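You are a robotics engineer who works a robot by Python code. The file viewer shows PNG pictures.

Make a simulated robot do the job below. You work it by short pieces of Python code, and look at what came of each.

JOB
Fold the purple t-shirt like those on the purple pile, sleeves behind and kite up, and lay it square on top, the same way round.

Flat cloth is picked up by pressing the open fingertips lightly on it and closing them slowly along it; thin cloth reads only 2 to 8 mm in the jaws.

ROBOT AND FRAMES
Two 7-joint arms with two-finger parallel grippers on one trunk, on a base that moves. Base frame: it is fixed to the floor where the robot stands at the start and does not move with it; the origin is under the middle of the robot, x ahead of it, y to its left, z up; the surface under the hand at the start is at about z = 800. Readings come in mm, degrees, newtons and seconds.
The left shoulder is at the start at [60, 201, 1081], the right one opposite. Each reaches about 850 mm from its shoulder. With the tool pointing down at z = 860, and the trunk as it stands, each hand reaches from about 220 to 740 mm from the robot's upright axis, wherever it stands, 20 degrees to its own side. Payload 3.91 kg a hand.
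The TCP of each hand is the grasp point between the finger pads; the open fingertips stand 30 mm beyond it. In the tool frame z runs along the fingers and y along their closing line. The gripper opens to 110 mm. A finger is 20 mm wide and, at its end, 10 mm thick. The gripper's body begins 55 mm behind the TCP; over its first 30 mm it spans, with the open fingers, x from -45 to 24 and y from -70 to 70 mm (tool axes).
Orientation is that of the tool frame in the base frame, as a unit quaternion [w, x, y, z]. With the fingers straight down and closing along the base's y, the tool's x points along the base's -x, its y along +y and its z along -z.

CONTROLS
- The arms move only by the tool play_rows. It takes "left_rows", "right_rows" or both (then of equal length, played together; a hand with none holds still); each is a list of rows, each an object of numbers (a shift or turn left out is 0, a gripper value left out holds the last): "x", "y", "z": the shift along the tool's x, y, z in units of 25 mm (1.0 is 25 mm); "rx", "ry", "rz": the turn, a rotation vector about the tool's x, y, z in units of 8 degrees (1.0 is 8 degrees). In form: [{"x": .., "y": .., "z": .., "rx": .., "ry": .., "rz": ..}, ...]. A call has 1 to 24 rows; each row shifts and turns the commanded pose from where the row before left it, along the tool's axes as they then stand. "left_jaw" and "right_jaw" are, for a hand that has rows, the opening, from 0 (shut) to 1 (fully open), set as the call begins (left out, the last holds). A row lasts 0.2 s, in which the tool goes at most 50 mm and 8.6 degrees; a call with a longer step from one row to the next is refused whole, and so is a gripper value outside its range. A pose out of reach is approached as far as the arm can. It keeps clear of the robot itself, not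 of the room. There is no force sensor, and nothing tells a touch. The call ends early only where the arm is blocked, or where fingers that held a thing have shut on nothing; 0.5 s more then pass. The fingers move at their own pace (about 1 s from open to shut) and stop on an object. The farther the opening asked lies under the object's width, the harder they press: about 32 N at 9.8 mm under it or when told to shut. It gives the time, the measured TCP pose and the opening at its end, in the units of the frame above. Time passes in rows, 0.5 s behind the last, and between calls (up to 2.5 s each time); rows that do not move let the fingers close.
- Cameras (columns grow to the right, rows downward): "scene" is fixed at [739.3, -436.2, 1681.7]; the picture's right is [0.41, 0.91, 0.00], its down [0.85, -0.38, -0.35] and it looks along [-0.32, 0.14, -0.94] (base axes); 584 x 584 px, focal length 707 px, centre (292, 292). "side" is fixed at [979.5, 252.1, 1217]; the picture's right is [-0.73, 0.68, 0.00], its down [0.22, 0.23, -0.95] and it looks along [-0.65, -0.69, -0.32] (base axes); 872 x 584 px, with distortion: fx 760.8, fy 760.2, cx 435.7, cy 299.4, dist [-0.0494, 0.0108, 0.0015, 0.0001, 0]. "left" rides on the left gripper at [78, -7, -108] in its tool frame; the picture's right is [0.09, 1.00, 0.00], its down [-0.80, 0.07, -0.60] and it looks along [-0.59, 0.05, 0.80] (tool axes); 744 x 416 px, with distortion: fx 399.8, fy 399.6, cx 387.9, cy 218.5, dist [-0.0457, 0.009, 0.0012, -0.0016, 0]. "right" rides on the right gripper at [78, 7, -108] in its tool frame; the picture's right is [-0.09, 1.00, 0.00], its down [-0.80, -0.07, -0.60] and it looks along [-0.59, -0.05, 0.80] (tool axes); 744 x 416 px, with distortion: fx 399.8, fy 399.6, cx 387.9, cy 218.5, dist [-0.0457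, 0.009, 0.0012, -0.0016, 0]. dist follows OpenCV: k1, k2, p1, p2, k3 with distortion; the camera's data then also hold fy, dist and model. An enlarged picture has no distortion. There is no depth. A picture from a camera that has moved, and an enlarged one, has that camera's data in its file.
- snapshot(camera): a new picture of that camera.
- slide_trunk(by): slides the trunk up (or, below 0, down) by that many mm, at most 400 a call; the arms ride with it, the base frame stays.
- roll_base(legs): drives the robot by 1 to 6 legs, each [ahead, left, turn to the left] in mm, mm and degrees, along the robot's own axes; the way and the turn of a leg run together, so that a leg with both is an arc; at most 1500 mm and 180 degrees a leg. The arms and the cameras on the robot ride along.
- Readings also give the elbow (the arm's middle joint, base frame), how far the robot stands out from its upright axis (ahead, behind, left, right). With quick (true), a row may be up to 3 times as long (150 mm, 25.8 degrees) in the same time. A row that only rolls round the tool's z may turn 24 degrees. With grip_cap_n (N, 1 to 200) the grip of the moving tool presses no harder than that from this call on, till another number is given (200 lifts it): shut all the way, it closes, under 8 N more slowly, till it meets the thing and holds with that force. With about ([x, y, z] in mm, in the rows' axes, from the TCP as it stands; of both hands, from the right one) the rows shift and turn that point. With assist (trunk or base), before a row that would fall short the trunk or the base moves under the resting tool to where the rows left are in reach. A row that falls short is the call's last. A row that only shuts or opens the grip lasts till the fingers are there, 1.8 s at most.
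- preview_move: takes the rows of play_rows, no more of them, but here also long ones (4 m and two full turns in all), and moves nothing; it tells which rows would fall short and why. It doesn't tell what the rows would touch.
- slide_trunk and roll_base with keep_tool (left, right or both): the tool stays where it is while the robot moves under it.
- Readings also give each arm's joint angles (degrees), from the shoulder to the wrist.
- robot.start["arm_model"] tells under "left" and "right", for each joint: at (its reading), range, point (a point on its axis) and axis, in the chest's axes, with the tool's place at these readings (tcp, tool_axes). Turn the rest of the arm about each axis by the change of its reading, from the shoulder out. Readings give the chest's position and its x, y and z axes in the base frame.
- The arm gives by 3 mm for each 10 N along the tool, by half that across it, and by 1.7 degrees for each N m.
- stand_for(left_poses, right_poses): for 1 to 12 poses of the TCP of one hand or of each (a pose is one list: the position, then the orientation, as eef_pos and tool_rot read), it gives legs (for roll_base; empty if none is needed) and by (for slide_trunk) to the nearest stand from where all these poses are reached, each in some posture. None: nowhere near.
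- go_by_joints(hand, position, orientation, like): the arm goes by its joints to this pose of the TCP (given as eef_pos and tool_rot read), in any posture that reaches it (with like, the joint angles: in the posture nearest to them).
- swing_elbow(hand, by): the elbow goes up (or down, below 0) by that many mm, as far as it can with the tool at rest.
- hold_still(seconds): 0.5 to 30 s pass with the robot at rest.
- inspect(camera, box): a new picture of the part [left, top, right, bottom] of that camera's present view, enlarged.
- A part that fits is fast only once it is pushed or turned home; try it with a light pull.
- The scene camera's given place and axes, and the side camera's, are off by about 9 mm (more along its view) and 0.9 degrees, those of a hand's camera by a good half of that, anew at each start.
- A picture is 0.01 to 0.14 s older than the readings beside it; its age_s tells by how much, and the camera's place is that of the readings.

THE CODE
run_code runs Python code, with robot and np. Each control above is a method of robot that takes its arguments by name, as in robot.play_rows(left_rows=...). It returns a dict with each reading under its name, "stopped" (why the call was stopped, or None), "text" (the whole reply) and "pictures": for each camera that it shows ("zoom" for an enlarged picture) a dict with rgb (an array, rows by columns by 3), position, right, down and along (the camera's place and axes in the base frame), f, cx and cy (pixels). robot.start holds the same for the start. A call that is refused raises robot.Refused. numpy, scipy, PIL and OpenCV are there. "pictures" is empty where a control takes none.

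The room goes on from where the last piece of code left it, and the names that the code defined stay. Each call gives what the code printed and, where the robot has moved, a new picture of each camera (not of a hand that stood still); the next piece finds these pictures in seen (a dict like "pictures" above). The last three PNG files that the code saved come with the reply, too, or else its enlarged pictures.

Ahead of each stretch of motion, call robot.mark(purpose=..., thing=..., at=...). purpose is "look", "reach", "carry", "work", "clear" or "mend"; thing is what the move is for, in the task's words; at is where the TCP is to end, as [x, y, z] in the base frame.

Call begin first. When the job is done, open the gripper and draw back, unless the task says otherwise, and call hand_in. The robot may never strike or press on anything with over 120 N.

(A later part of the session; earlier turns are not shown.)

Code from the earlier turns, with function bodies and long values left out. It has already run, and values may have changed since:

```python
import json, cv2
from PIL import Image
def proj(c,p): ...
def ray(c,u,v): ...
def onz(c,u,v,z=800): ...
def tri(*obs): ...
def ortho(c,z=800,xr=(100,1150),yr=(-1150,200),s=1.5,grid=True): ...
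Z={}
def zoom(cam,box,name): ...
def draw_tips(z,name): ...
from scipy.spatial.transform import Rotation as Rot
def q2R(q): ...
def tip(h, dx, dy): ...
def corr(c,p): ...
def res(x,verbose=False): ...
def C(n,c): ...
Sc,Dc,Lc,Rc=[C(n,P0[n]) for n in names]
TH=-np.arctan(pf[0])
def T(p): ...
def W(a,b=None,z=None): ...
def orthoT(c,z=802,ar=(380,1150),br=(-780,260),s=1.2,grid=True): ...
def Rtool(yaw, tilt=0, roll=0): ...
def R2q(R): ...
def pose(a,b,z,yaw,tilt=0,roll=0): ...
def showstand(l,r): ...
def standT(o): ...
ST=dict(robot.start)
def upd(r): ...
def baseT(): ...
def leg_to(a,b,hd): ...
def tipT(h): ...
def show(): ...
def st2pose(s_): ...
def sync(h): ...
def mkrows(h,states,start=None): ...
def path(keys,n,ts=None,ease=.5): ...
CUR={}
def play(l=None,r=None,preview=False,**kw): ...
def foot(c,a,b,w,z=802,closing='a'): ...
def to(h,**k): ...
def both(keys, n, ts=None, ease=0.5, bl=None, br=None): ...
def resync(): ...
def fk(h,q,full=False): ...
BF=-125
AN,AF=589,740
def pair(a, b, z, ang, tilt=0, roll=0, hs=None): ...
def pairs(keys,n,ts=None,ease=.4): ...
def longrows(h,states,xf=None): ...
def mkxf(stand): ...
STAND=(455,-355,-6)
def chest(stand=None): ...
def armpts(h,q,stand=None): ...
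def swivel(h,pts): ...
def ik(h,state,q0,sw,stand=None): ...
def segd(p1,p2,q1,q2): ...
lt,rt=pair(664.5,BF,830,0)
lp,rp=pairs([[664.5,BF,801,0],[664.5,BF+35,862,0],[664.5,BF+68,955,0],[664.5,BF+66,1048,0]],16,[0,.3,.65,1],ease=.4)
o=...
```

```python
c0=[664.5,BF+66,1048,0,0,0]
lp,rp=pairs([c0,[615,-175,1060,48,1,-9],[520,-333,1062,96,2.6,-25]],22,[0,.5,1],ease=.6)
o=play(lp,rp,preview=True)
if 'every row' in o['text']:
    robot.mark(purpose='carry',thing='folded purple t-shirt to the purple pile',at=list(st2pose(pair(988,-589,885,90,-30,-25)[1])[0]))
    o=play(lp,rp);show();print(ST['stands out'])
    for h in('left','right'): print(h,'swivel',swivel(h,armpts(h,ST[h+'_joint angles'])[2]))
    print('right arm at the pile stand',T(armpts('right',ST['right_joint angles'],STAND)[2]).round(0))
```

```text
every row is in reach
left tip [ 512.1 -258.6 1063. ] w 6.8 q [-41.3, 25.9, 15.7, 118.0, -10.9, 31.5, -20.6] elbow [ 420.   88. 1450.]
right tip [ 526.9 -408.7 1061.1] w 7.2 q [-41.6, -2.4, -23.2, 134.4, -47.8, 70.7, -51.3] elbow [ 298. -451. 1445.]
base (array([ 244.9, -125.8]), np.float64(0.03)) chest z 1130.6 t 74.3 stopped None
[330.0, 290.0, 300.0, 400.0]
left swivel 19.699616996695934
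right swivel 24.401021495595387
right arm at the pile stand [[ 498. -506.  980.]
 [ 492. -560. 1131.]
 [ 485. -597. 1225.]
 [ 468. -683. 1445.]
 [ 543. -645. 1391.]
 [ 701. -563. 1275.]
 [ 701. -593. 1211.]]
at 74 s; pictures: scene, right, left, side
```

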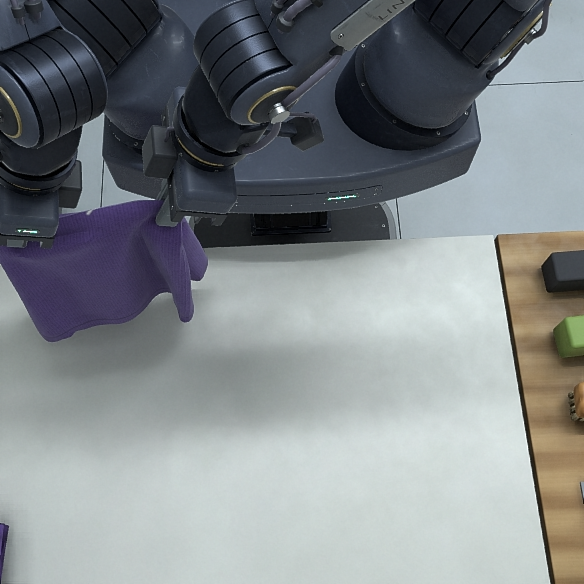

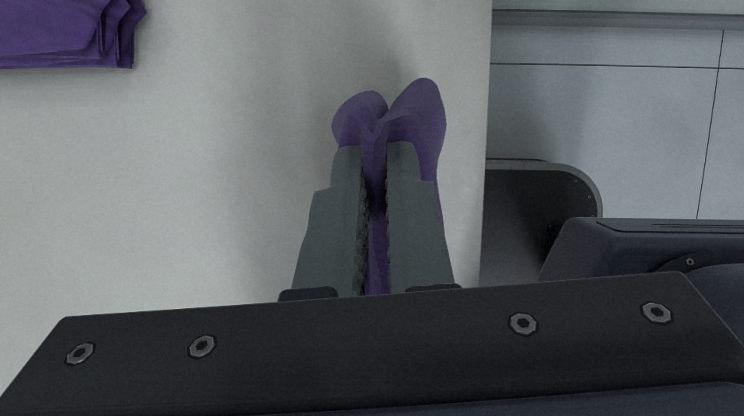

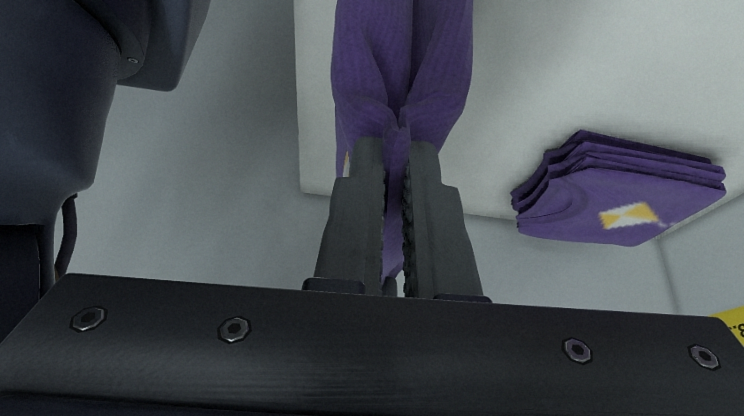

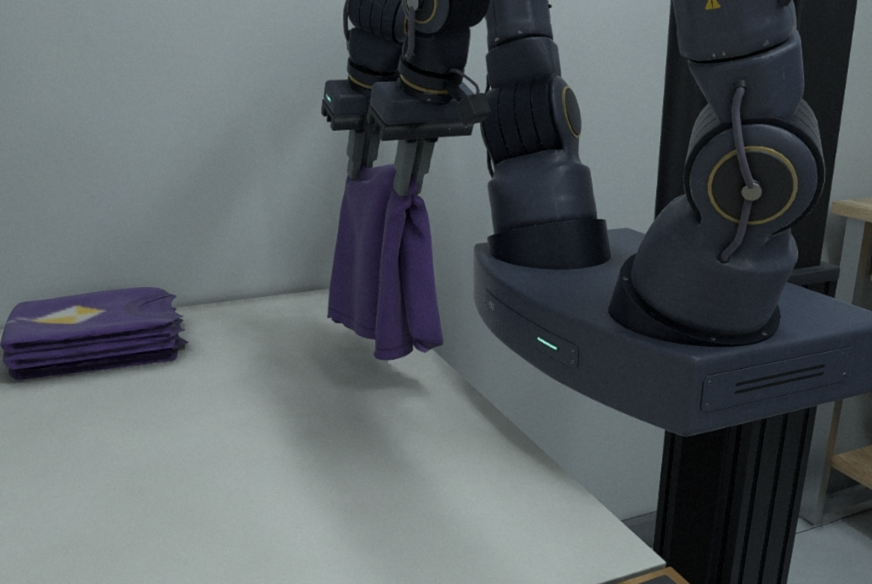

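```python
Sx=C('scene',seen['scene']);Lx=C('left',seen['left']);Rx=C('right',seen['right']);Dx=C('side',seen['side'])
print('cam outer',[T(onz(Sc,323,556,z)).round(0) for z in (940,955,970)])
p,e=tri((Sc,436,545),(Dc,87,82));print('cam corner when lifted',T(p).round(0),e,'axis a=739 tips z=1047')
print('table right edge',T(onz(Lx,302,193,800)).round(0),T(onz(Lx,510,219,800)).round(0),T(onz(Lx,655,238,800)).round(0))
print('skirting foot',T(onz(Rx,500,25,0)).round(0),T(onz(Rx,740,28,0)).round(0))
for z in (60,80,100): print(z,T(onz(Rx,500,10,z)).round(0),T(onz(Sx,39,250,z)).round(0))
zoom('side',[290,130,490,380],'g1');zoom('left',[490,105,744,275],'g2');zoom('right',[0,0,200,110],'g3')
```

```text
cam outer [array([ 839., -116.,  940.]), array([ 839., -116.,  955.]), array([ 840., -117.,  970.])]
cam corner when lifted [ 840.  -50. 1200.] [0.6 0.6] axis a=739 tips z=1047
table right edge [ 432. -745.  800.] [ 809. -743.  800.] [1116. -743.  800.]
skirting foot [ 224. -742.    0.] [-477. -752.    0.]
60 [ 241. -764.   60.] [  64. -761.   60.]
80 [ 246. -758.   80.] [  73. -754.   80.]
100 [ 251. -752.  100.] [  83. -746.  100.]
at 75 s; pictures: g1.png, g2.png, g3.png
```

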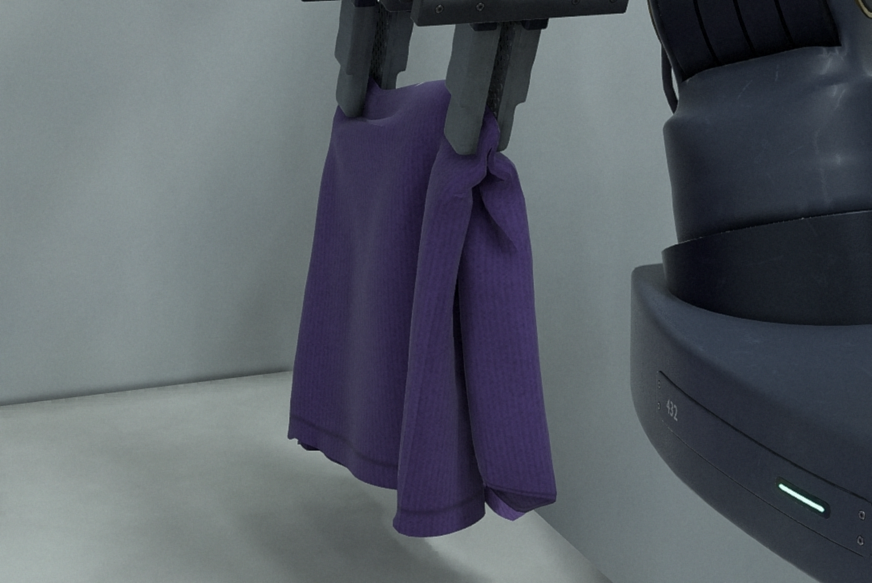

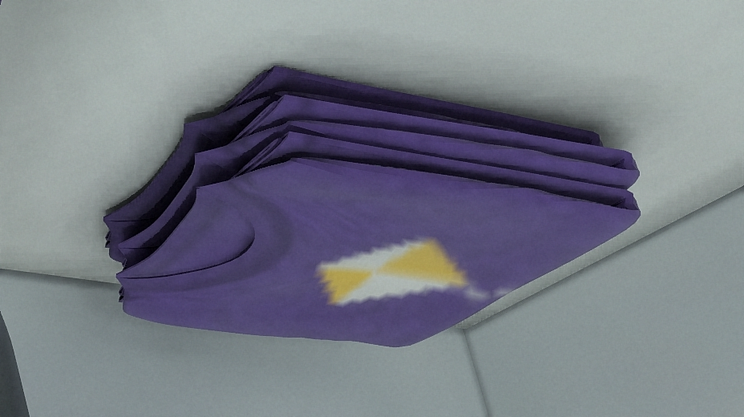

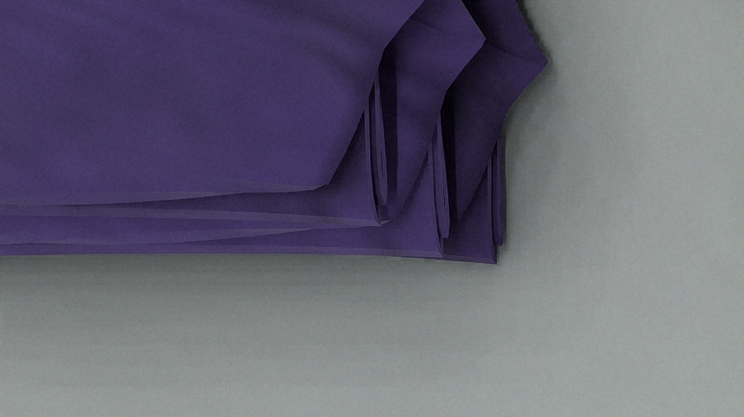

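```python
zl=C('left',Z['g2'])
for u,v in [(466,335),(478,375),(489,412)]:
    d=T(ray(zl,u,v));c=T(zl['position']);print([ (c+d*(bw-c[1])/d[1]).round(0) for bw in(-745,-752,-760)])
print('far edge',T(onz(zl,470,328,800)).round(0),T(onz(zl,740,186,800)).round(0))
zA=C('side',Z['z_pileA']);zB=C('side',Z['z_pileB'])
for nm,o in {'kite c':((zl,377,272),(zB,550,168)),'kite top':((zl,316,268),(zB,720,144)),'kite tip':((zl,468,283),(zB,285,196)),'tip L':((zl,198,187),(zA,634,240)),'tip R':((zl,117,276),(zA,593,122)),'far-left corner':((zl,640,212),(zB,118,335)),'hem L':((zl,290,128),(zA,563,335))}.items():
    p,e=tri(*o);print(nm,T(p).round(1),e)
Image.fromarray(orthoT(zl,z=853,ar=(730,1060),br=(-730,-440),s=.5)).save('o1.png')
zoom('left',[600,150,744,330],'g1')
```

```text
[array([1124., -745.,  806.]), array([1131., -752.,  802.]), array([1139., -760.,  798.])]
[array([1124., -745.,  842.]), array([1131., -752.,  838.]), array([1139., -760.,  834.])]
[array([1124., -745.,  873.]), array([1131., -752.,  869.]), array([1139., -760.,  866.])]
far edge [1128. -744.  800.] [1126. -528.  800.]
kite c [ 915.9 -595.4  852.4] [1.8 1.8]
kite top [ 873.7 -595.9  854.3] [2.6 2.6]
kite tip [ 979.3 -594.6  852.7] [1.2 1.2]
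tip L [ 766.5 -542.7  847.2] [1.1 1.1]
tip R [ 768.9 -648.   848.7] [1.5 1.5]
far-left corner [1007.7 -503.8  850.4] [1. 1.]
hem L [ 787.6 -489.1  842.4] [0.8 0.8]
at 75 s; pictures: o1.png, g1.png
```

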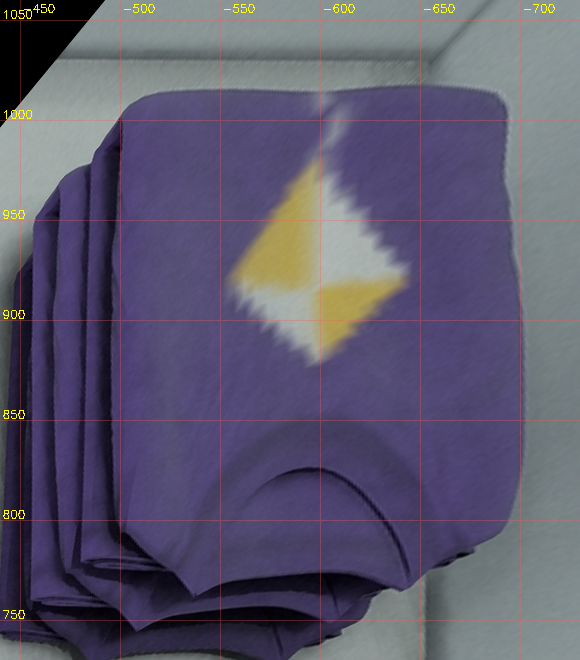

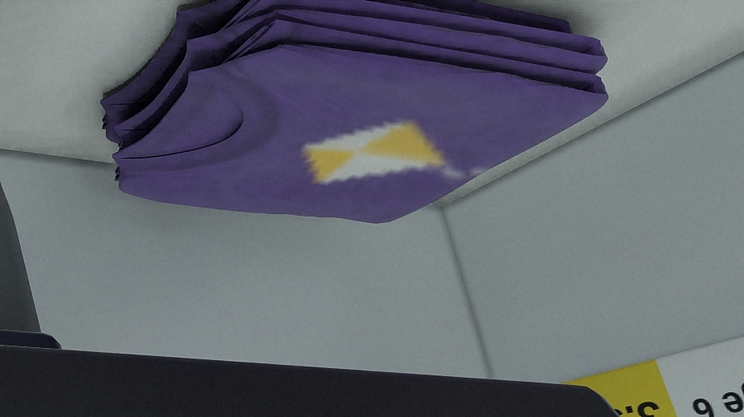

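```python
BC=-589
def pr(a,z,tilt,b=BC,rl=-6,rr=-12,hs=76.5): return [a,b+hs,z,-90,tilt,rl],[a,b-hs,z,90,tilt,rr]
keysF=[pr(705,1062,0),pr(790,1040,0),pr(880,965,-8),pr(997,882,-15)]
for stand in [(455,-300,-10),(455,-280,-12),(455,-265,-15),(450,-280,-15),(440,-290,-12),(460,-250,-16)]:
    ql=np.array(ST['left_joint angles']);qr=np.array(ST['right_joint angles']);out=[]
    for l,r in keysF:
        ql,el,pl=ik('left',l,ql,20,stand);qr,er,pr_=ik('right',r,qr,27,stand)
        out.append((int(T(pr_[3])[1]),int(ql[3]),int(qr[3]),round(max(el,er)),int(segd(pl[3],pl[5],pr_[3],pr_[5]))))
    print(stand,out)
```

```text
(455, -300, -10) [(-630, 94, 125, 0, 128), (-654, 87, 113, 0, 128), (-662, 71, 92, 0, 128), (-626, 25, 49, 0, 128)]
(455, -280, -12) [(-613, 91, 122, 0, 128), (-639, 84, 110, 0, 128), (-649, 68, 89, 0, 128), (-611, 20, 45, 0, 128)]
(455, -265, -15) [(-604, 90, 119, 0, 128), (-628, 83, 107, 0, 128), (-637, 68, 85, 0, 128), (-596, 22, 38, 0, 128)]
(450, -280, -15) [(-619, 93, 120, 0, 128), (-640, 86, 107, 0, 128), (-646, 71, 85, 0, 128), (-602, 26, 37, 0, 128)]
(440, -290, -12) [(-628, 92, 121, 0, 128), (-648, 84, 108, 0, 128), (-652, 67, 86, 0, 128), (-608, 13, 38, 0, 128)]
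(460, -250, -16) [(-590, 88, 118, 0, 128), (-617, 81, 106, 0, 128), (-628, 67, 84, 0, 128), (-587, 20, 36, 0, 128)]
at 75 s; pictures: none, as the robot has not moved
```

```python
STAND=(457,-288,-15)
lg=leg_to(*STAND);print(lg)
robot.mark(purpose='carry',thing='folded purple t-shirt to the purple pile',at=list(st2pose(keysF[-1][1])[0]))
r=upd(robot.roll_base(legs=[lg]));show();print(r['stopped'],ST['stands out'])
```

```text
[232.0883245436165, -133.59302408843115, -15.028964956174654]
left tip [ 678.8 -482.9 1062.6] w 6.8 q [-41.3, 25.8, 15.6, 118.2, -10.9, 31.3, -20.4] elbow [ 679. -123. 1450.]
right tip [ 654.6 -632.5 1061.3] w 7.2 q [-41.5, -2.5, -23.2, 134.2, -47.6, 70.8, -51.7] elbow [ 420. -614. 1445.]
base (array([ 458.8, -281.2]), np.float64(-15.27)) chest z 1130.6 t 77.1 stopped None
None [330.0, 290.0, 300.0, 400.0]
at 77 s; pictures: scene, right, left, side
```

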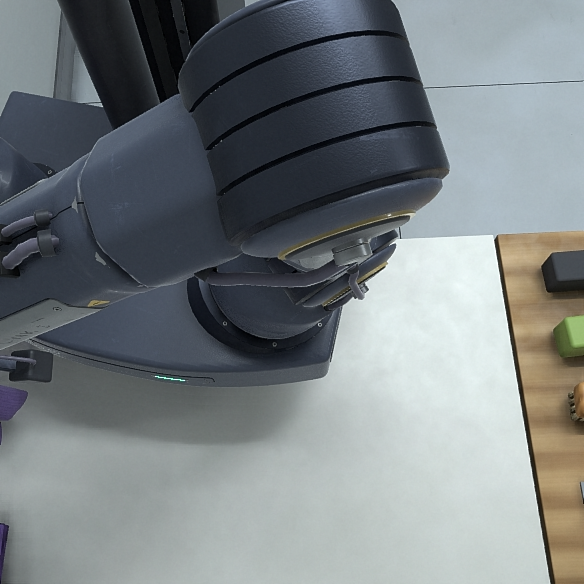

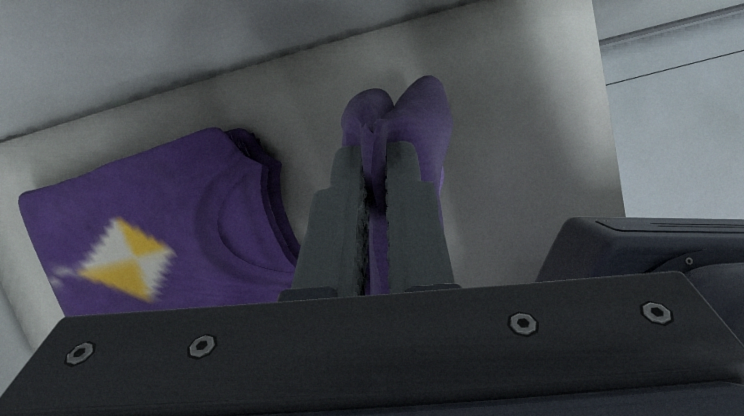

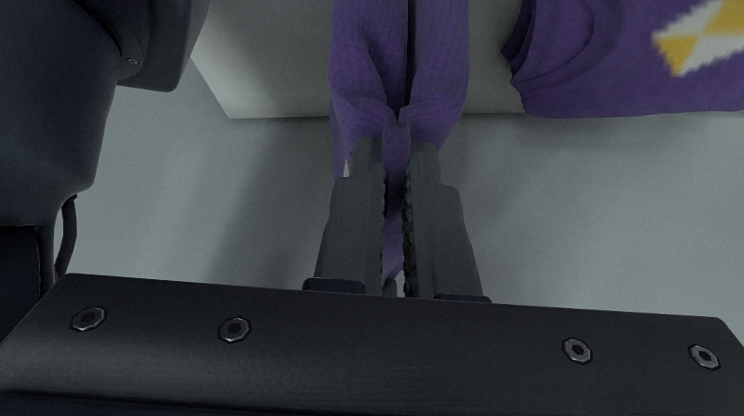

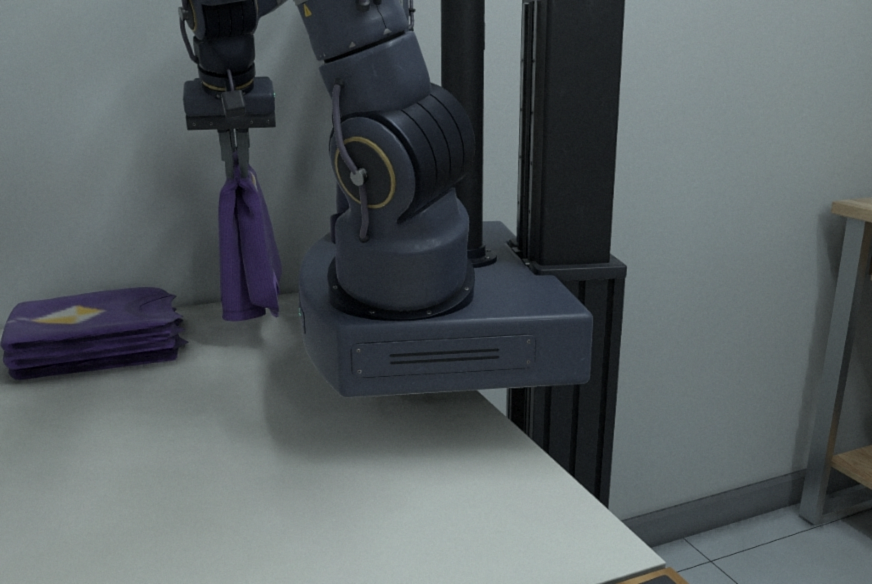

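```python
def stateof(h,yaw_near):
    R=q2R(ST[h+'_tool_rot']);M=Rot.from_euler('z',-TH).as_matrix()@R@np.diag([-1.,1,-1])
    y,x,z=Rot.from_matrix(M).as_euler('YXZ',degrees=True); z=(z-yaw_near+180)%360-180+yaw_near
    return np.r_[tipT(h),z,-y,x]
for h,y in(('left',-90),('right',90)): sync(h);CUR[h]=stateof(h,y);print(CUR[h].round(1))
Rx=C('right',seen['right']);Lx=C('left',seen['left'])
print('pile kite',T(onz(Rx,129,258,853)).round(0),'far right',T(onz(Rx,19,198,851)).round(0),'near right',T(onz(Rx,218,128,850)).round(0),'edge',T(onz(Rx,300,51,800)).round(0))
s0=pr(716,1052,0)
seqF=[s0,pr(790,1040,0),pr(880,965,-8),pr(997,882,-15),pr(1003,915,-12),pr(960,990,0)]
o=robot.preview_move(left_rows=longrows('left',[q[0] for q in seqF]),right_rows=longrows('right',[q[1] for q in seqF]));print(o['text'])
if 'every row' in o['text']:
    lp=path([CUR['left'],s0[0]],8,ease=.7);rp=path([CUR['right'],s0[1]],8,ease=.7)
    o=play(lp,rp);show()
```

```text
[ 678.8 -482.9 1062.6 -100.2   -4.5  -25.1]
[ 654.6 -632.5 1061.3   79.3   -4.4  -24.7]
pile kite [ 919. -596.  853.] far right [1004. -678.  851.] near right [ 796. -689.  850.] edge [ 714. -745.  800.]
every row is in reach
left tip [ 715.8 -512.3 1052.3] w 6.8 q [-51.7, 40.1, 6.9, 96.3, -16.5, 56.0, -7.1] elbow [ 681. -212. 1432.]
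right tip [ 715.8 -665.2 1051.7] w 7.2 q [-31.8, 3.4, -31.6, 122.0, -36.5, 57.5, -84.6] elbow [ 453. -602. 1451.]
base (array([ 458.8, -281.2]), np.float64(-15.27)) chest z 1130.6 t 81.0 stopped None
at 81 s; pictures: scene, right, left, side
```

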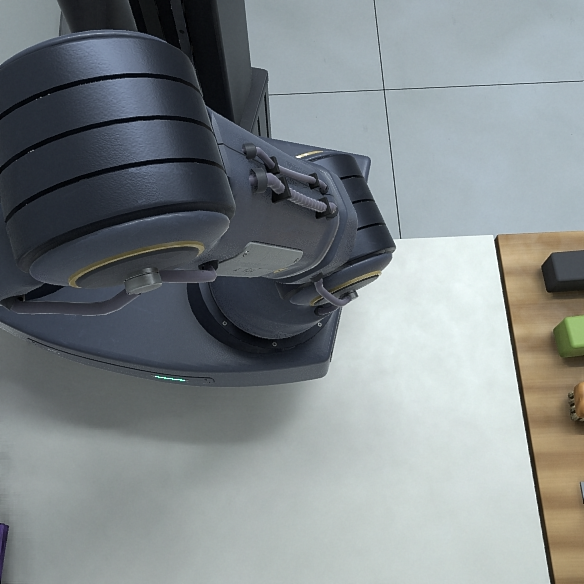

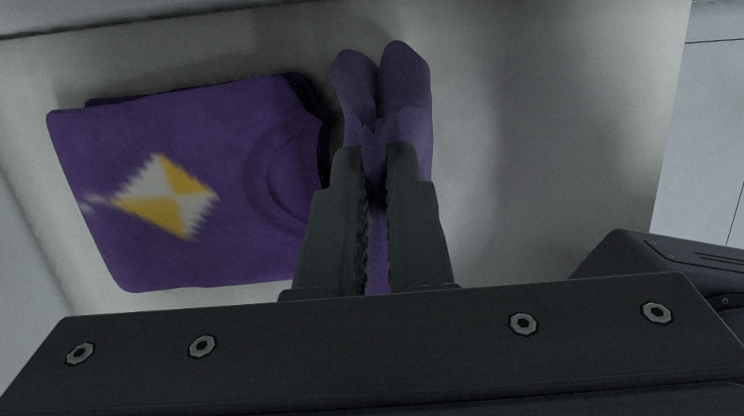

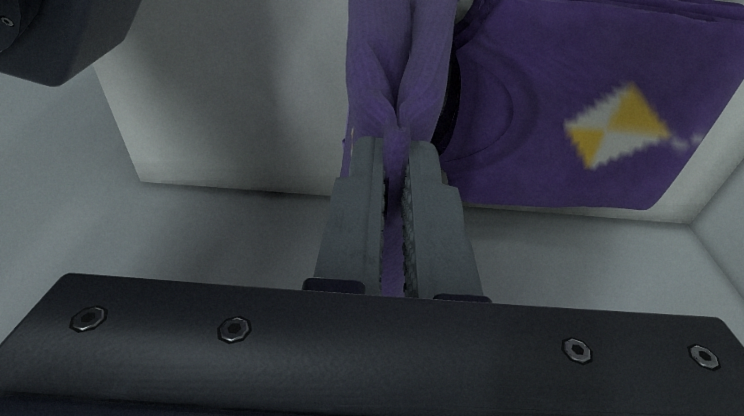

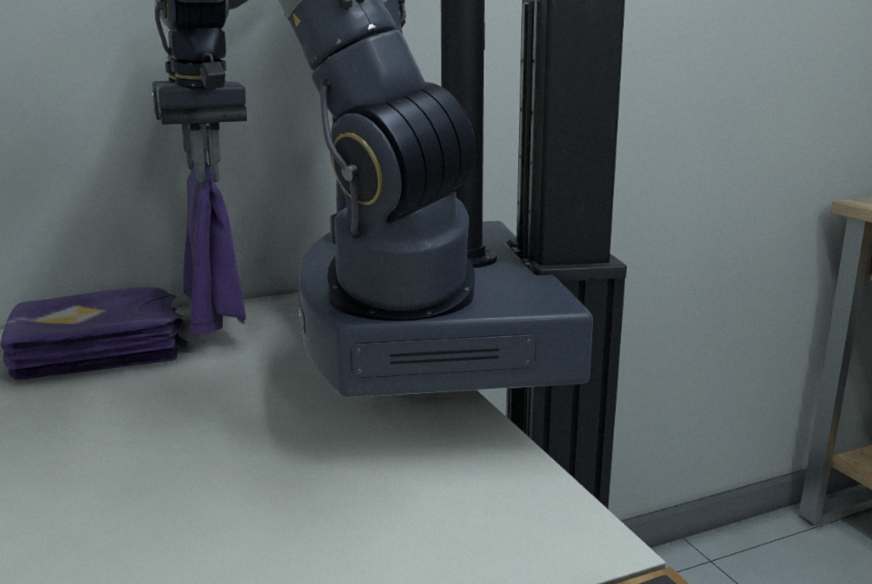

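```python
zd=C('side',zoom('side',[110,150,310,370],'g1'))
zr=C('right',zoom('right',[270,20,470,170],'g2'))
def onb(c,u,v,b):
    d=T(ray(c,u,v));p=T(c['position']);return p+d*(b-p[1])/d[1]
Dx=C('side',seen['side'])
print('hem left',onb(Dx,205,333,-495).round(0),onb(Dx,191,330,-495).round(0),'collar side',onb(Dx,244,322,-530).round(0))
```

```text
hem left [ 741. -495.  832.] [ 760. -495.  840.] collar side [ 680. -530.  829.]
at 81 s; pictures: g1.png, g2.png
```

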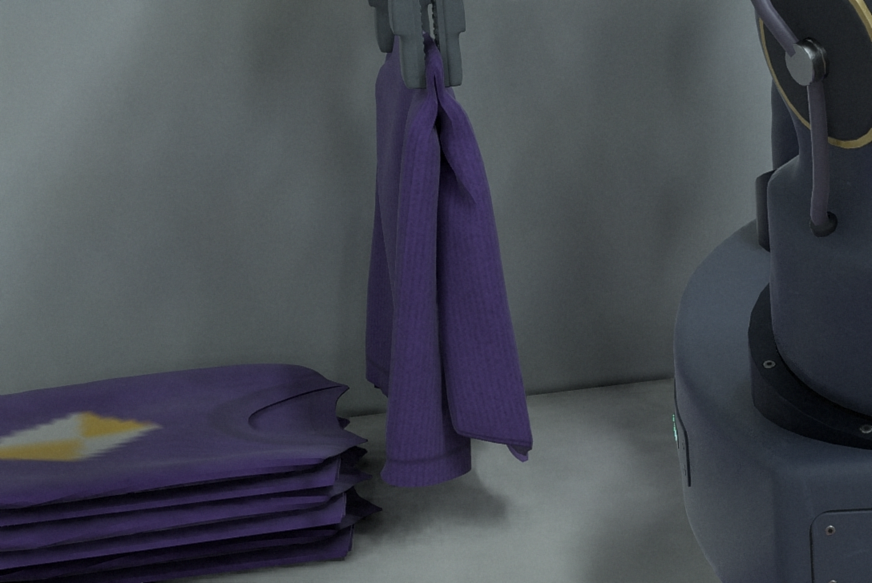

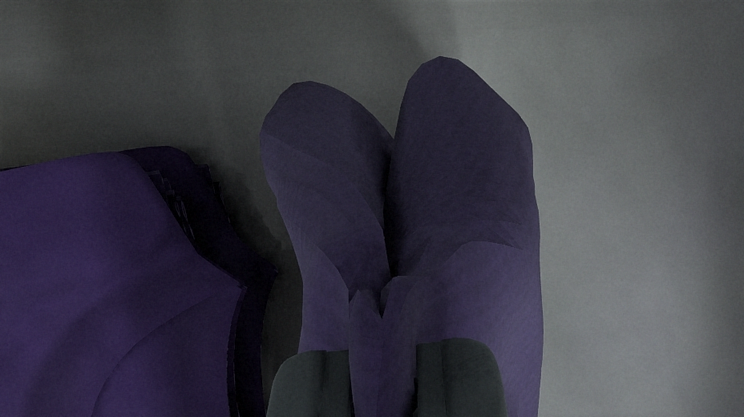

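```python
def prs(keys,n,ts=None,ease=.4):
    k=path(keys,n,ts,ease); ps=[pr(*q) for q in k]; return [p[0] for p in ps],[p[1] for p in ps]
lp,rp=prs([[716,1052,0,-589],[788,1047,0,-590],[836,1021,-3,-591],[892,970,-8,-591]],13,[0,.36,.65,1],ease=.3)
o=play(lp,rp,preview=True)
if 'every row' in o['text']:
    robot.mark(purpose='carry',thing='folded purple t-shirt onto the purple pile',at=list(st2pose(pr(997,882,-15,-591)[1])[0]))
    o=play(lp,rp);show()
    zoom('side',[0,170,260,390],'g1')
```

```text
every row is in reach
left tip [ 892.4 -514.9  970.7] w 6.8 q [-28.9, 58.4, 7.0, 72.7, -14.5, 61.4, -31.8] elbow [ 794. -241. 1345.]
right tip [ 891.7 -666.7  970.5] w 6.8 q [-19.7, 44.2, -25.4, 85.7, -19.3, 59.3, -94.4] elbow [ 676. -562. 1386.]
base (array([ 458.8, -281.2]), np.float64(-15.27)) chest z 1130.8 t 84.5 stopped None
at 84 s; pictures: scene, right, left, side, g1.png
```

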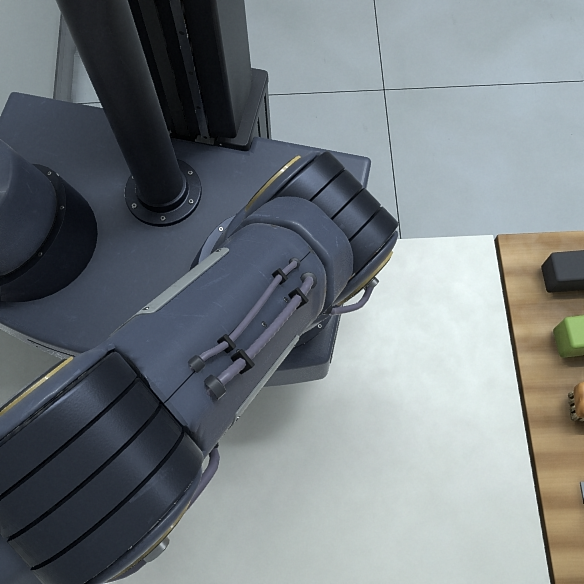

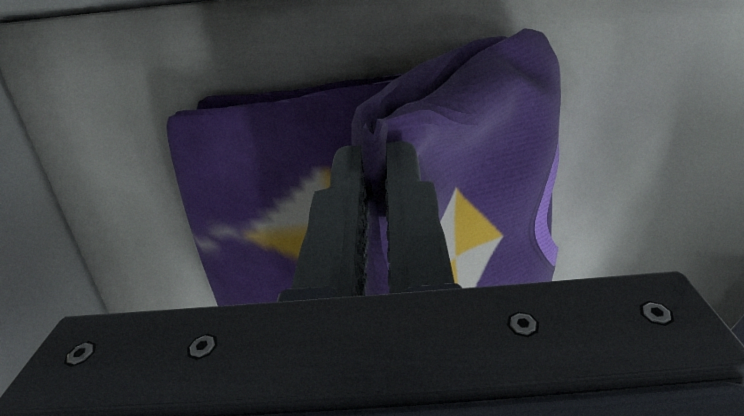

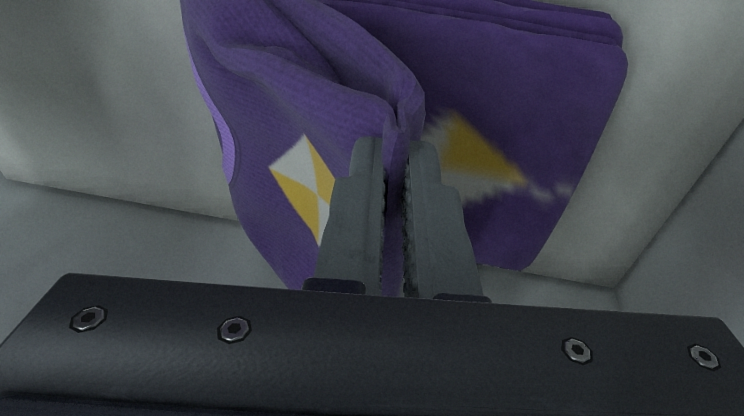

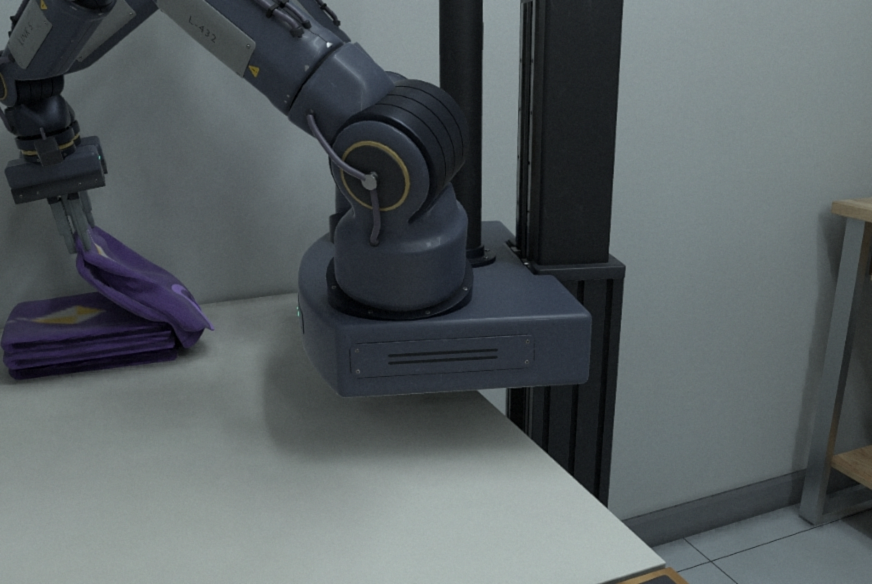

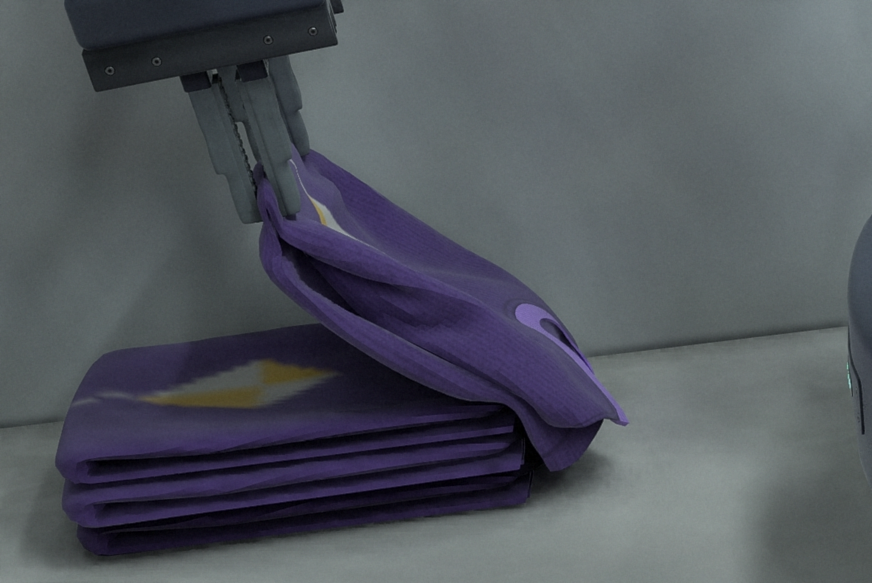

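```python
lp,rp=prs([[892,970,-8,-591],[950,922,-12,-591],[985,893,-14.5,-591],[997,884,-15,-591]],11,[0,.45,.82,1],ease=.5)
o=play(lp,rp,preview=True)
if 'every row' in o['text']:
    o=play(lp,rp);show()
    zoom('side',[0,200,240,390],'g1')
```

```text
every row is in reach
left tip [ 997.6 -514.8  884.6] w 6.8 q [-18.8, 82.3, 8.0, 35.8, -12.9, 78.0, -46.4] elbow [ 853. -273. 1210.]
right tip [ 997.4 -666.4  884.3] w 6.8 q [-10.0, 73.3, -20.6, 44.3, -15.5, 77.4, -98.2] elbow [ 776. -561. 1242.]
base (array([ 458.8, -281.2]), np.float64(-15.27)) chest z 1130.7 t 89.8 stopped None
at 90 s; pictures: scene, right, left, side, g1.png
```

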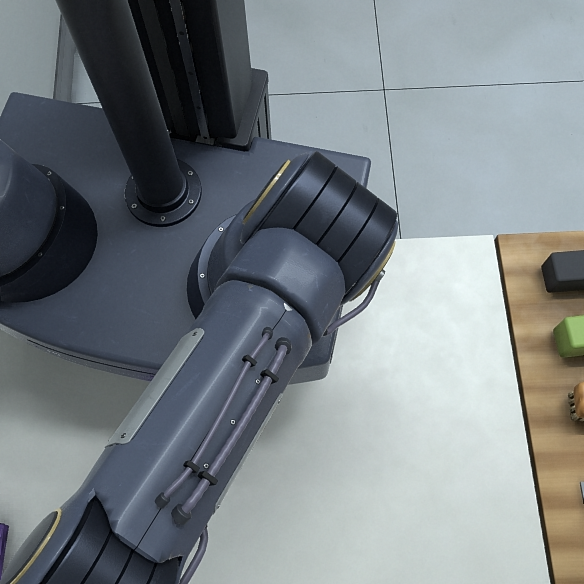

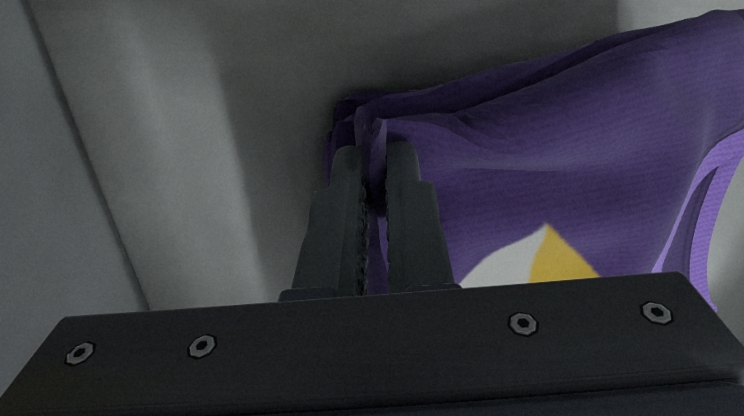

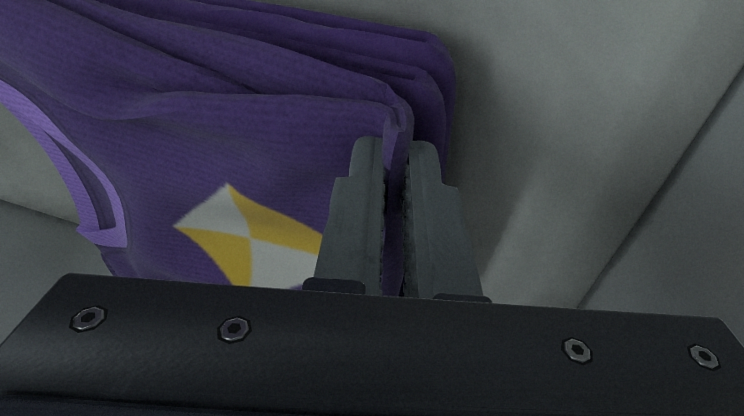

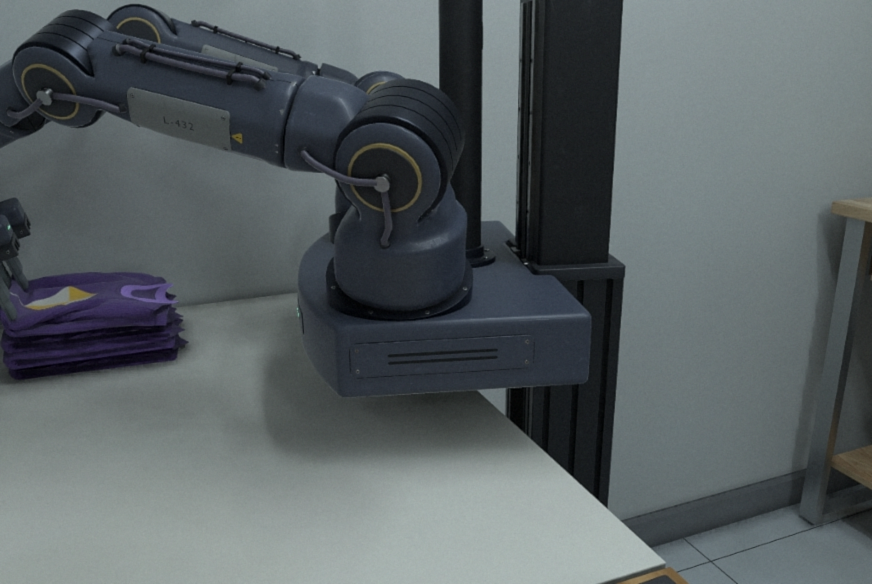

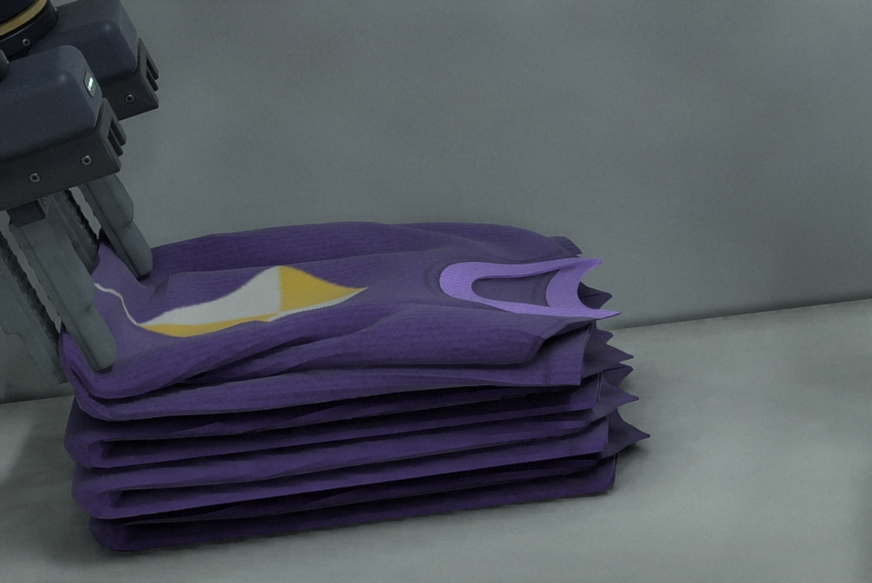

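```python
zd=C('side',Z['g1']);Rx=C('right',seen['right']);Lx=C('left',seen['left'])
for nm,o in {'kite c':((zd,278,314),(Lx,250,238)),'kite top':((zd,367,289),(Lx,173,226)),'kite R':((zd,279,265),(Rx,547,224)),'collar R':((zd,602,260),(Lx,76,231))}.items():
    p,e=tri(*o);print(nm,T(p).round(1),e)
print('collar L',onb(zd,621,314,-533).round(0),'hem L',T(onz(zd,580,386,856)).round(0),'pile tips',onb(zd,634,358,-540).round(0),onb(zd,650,436,-535).round(0))
zoom('right',[310,0,744,245],'g2');zoom('left',[0,0,480,270],'g3')
```

```text
kite c [ 922.3 -589.3  875.2] [1.4 1.4]
kite top [ 882.  -586.7  883.7] [1.3 1.3]
kite R [ 922.7 -629.1  887.4] [0. 0.]
collar R [ 771.3 -644.5  868.8] [0.6 0.6]
collar L [ 770. -533.  872.] hem L [ 794. -480.  856.] pile tips [ 766. -540.  847.] [ 763. -535.  807.]
at 92 s; pictures: g2.png, g3.png
```

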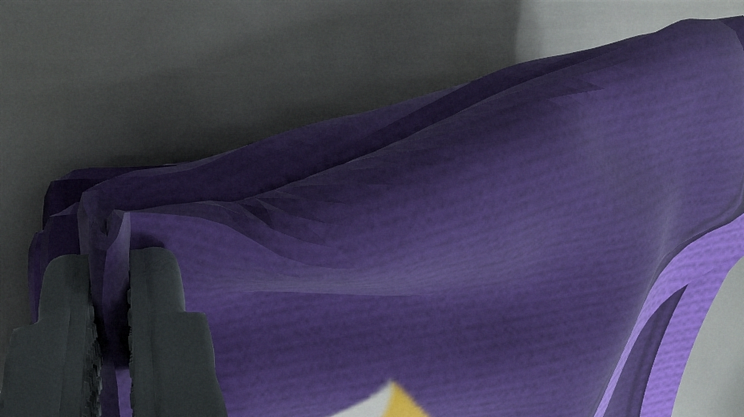

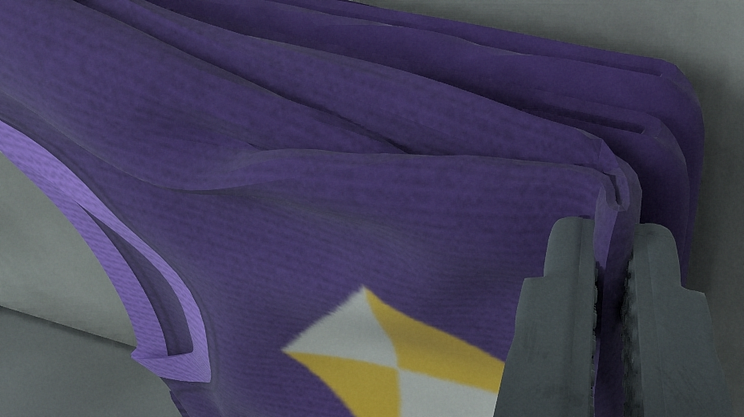

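```python
lp,rp=prs([[997,884,-15,-591],[1003,885,-12,-591],[1013,897,-8,-591],[1016,922,-3,-591],[985,975,0,-589],[915,1020,0,-585]],15,[0,.2,.38,.55,.78,1],ease=.2)
o=play(lp,rp,preview=True)
if 'every row' in o['text']:
    robot.mark(purpose='clear',thing='folded purple t-shirt on the pile',at=list(st2pose(rp[-1])[0]))
    o=play([to('left')]+lp,[to('right')]+rp,left_jaw=.27,right_jaw=.27);show()
    zoom('side',[0,230,220,390],'g1')
```

```text
every row is in reach
left tip [ 914.9 -507.9 1020.1] w 29.5 q [-32.4, 52.7, 4.2, 72.8, -17.9, 62.7, -30.6] elbow [ 772. -229. 1372.]
right tip [ 915.4 -660.8 1020.7] w 29.9 q [-22.4, 38.3, -25.2, 85.0, -19.4, 58.8, -93.4] elbow [ 647. -562. 1407.]
base (array([ 458.8, -281.2]), np.float64(-15.27)) chest z 1129.9 t 95.8 stopped None
at 96 s; pictures: scene, right, left, side, g1.png
```

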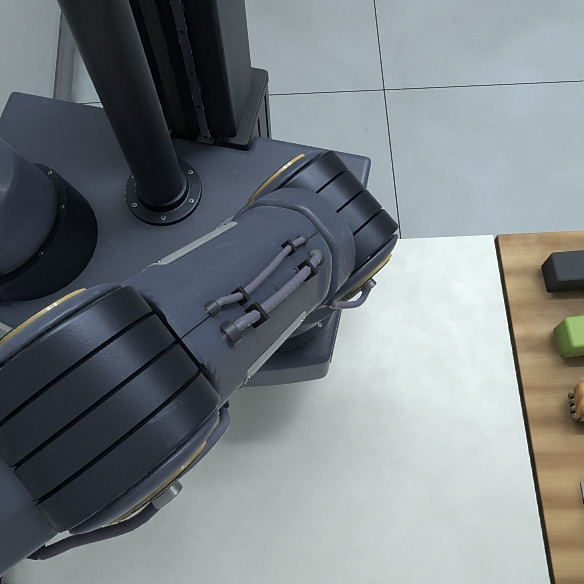

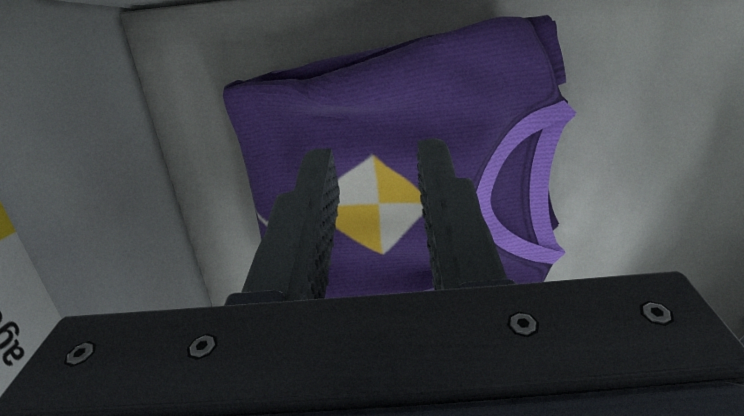

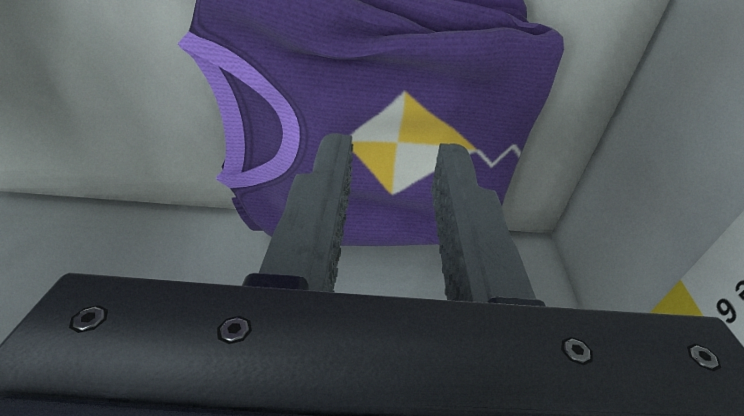

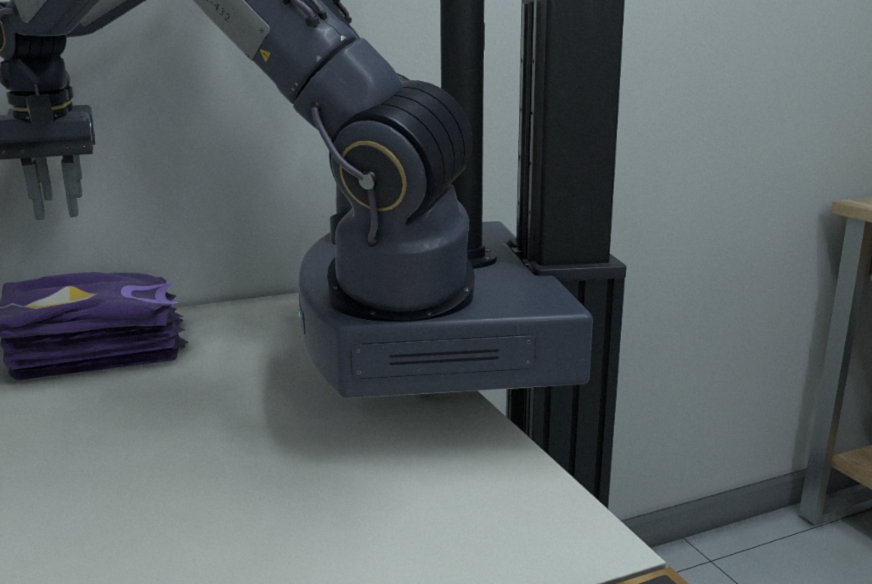

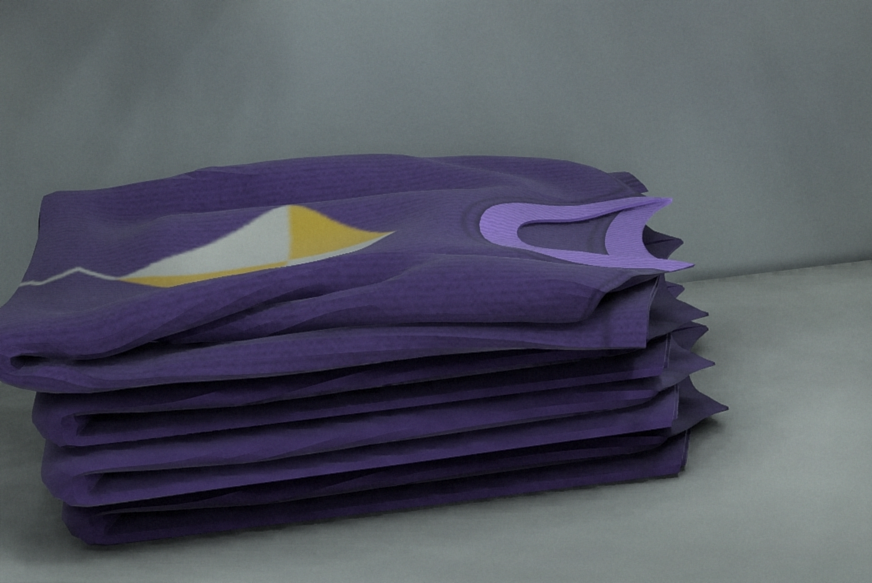

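```python
Rx=C('right',seen['right']);Lx=C('left',seen['left']);zd=C('side',Z['g1'])
def ov(c,z):
    im=orthoT(c,z=z,ar=(730,1070),br=(-750,-440),s=.6)
    q=np.array([(1012,-494),(1012,-690),(790,-690),(767,-645),(767,-540),(790,-494)])
    cv2.polylines(im,[np.stack([(-440-q[:,1])/.6,(1070-q[:,0])/.6],1).round().astype(np.int32)],True,(0,255,0),1)
    return im
Image.fromarray(np.hstack([ov(Lx,870),ov(Rx,870)])).save('o1.png')
for nm,o in {'kite c':((zd,289,259),(Lx,397,142),(Rx,379,203)),'kite R':((zd,289,205),(Lx,393,195),(Rx,373,154)),'kite L':((Lx,405,90),(Rx,384,255)),'collar R':((zd,672,199),(Lx,218,180),(Rx,576,114)),'collar L':((zd,695,265),(Lx,178,44),(Rx,565,257)),'far right':((zd,46,194),(Rx,224,90)),'hem R':((zd,626,172),(Rx,549,15))}.items():
    p,e=tri(*o);print(nm,T(p).round(1),e)
zoom('right',[200,0,600,225],'g2');zoom('left',[170,0,590,250],'g3')
```

```text
kite c [ 922.6 -588.2  876.6] [1.  1.  0.4]
kite R [ 923.3 -630.7  887.9] [1.4 1.7 0.7]
kite L [ 923.4 -544.   881.7] [0.9 0.9]
collar R [ 772.5 -644.6  869. ] [1.5 2.2 1.2]
collar L [ 770.9 -526.8  874.3] [1.6 2.2 1.8]
far right [1017.6 -682.2  888.4] [0.1 0.1]
hem R [ 790.7 -711.8  863. ] [3.8 3.8]
at 96 s; pictures: o1.png, g2.png, g3.png
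```

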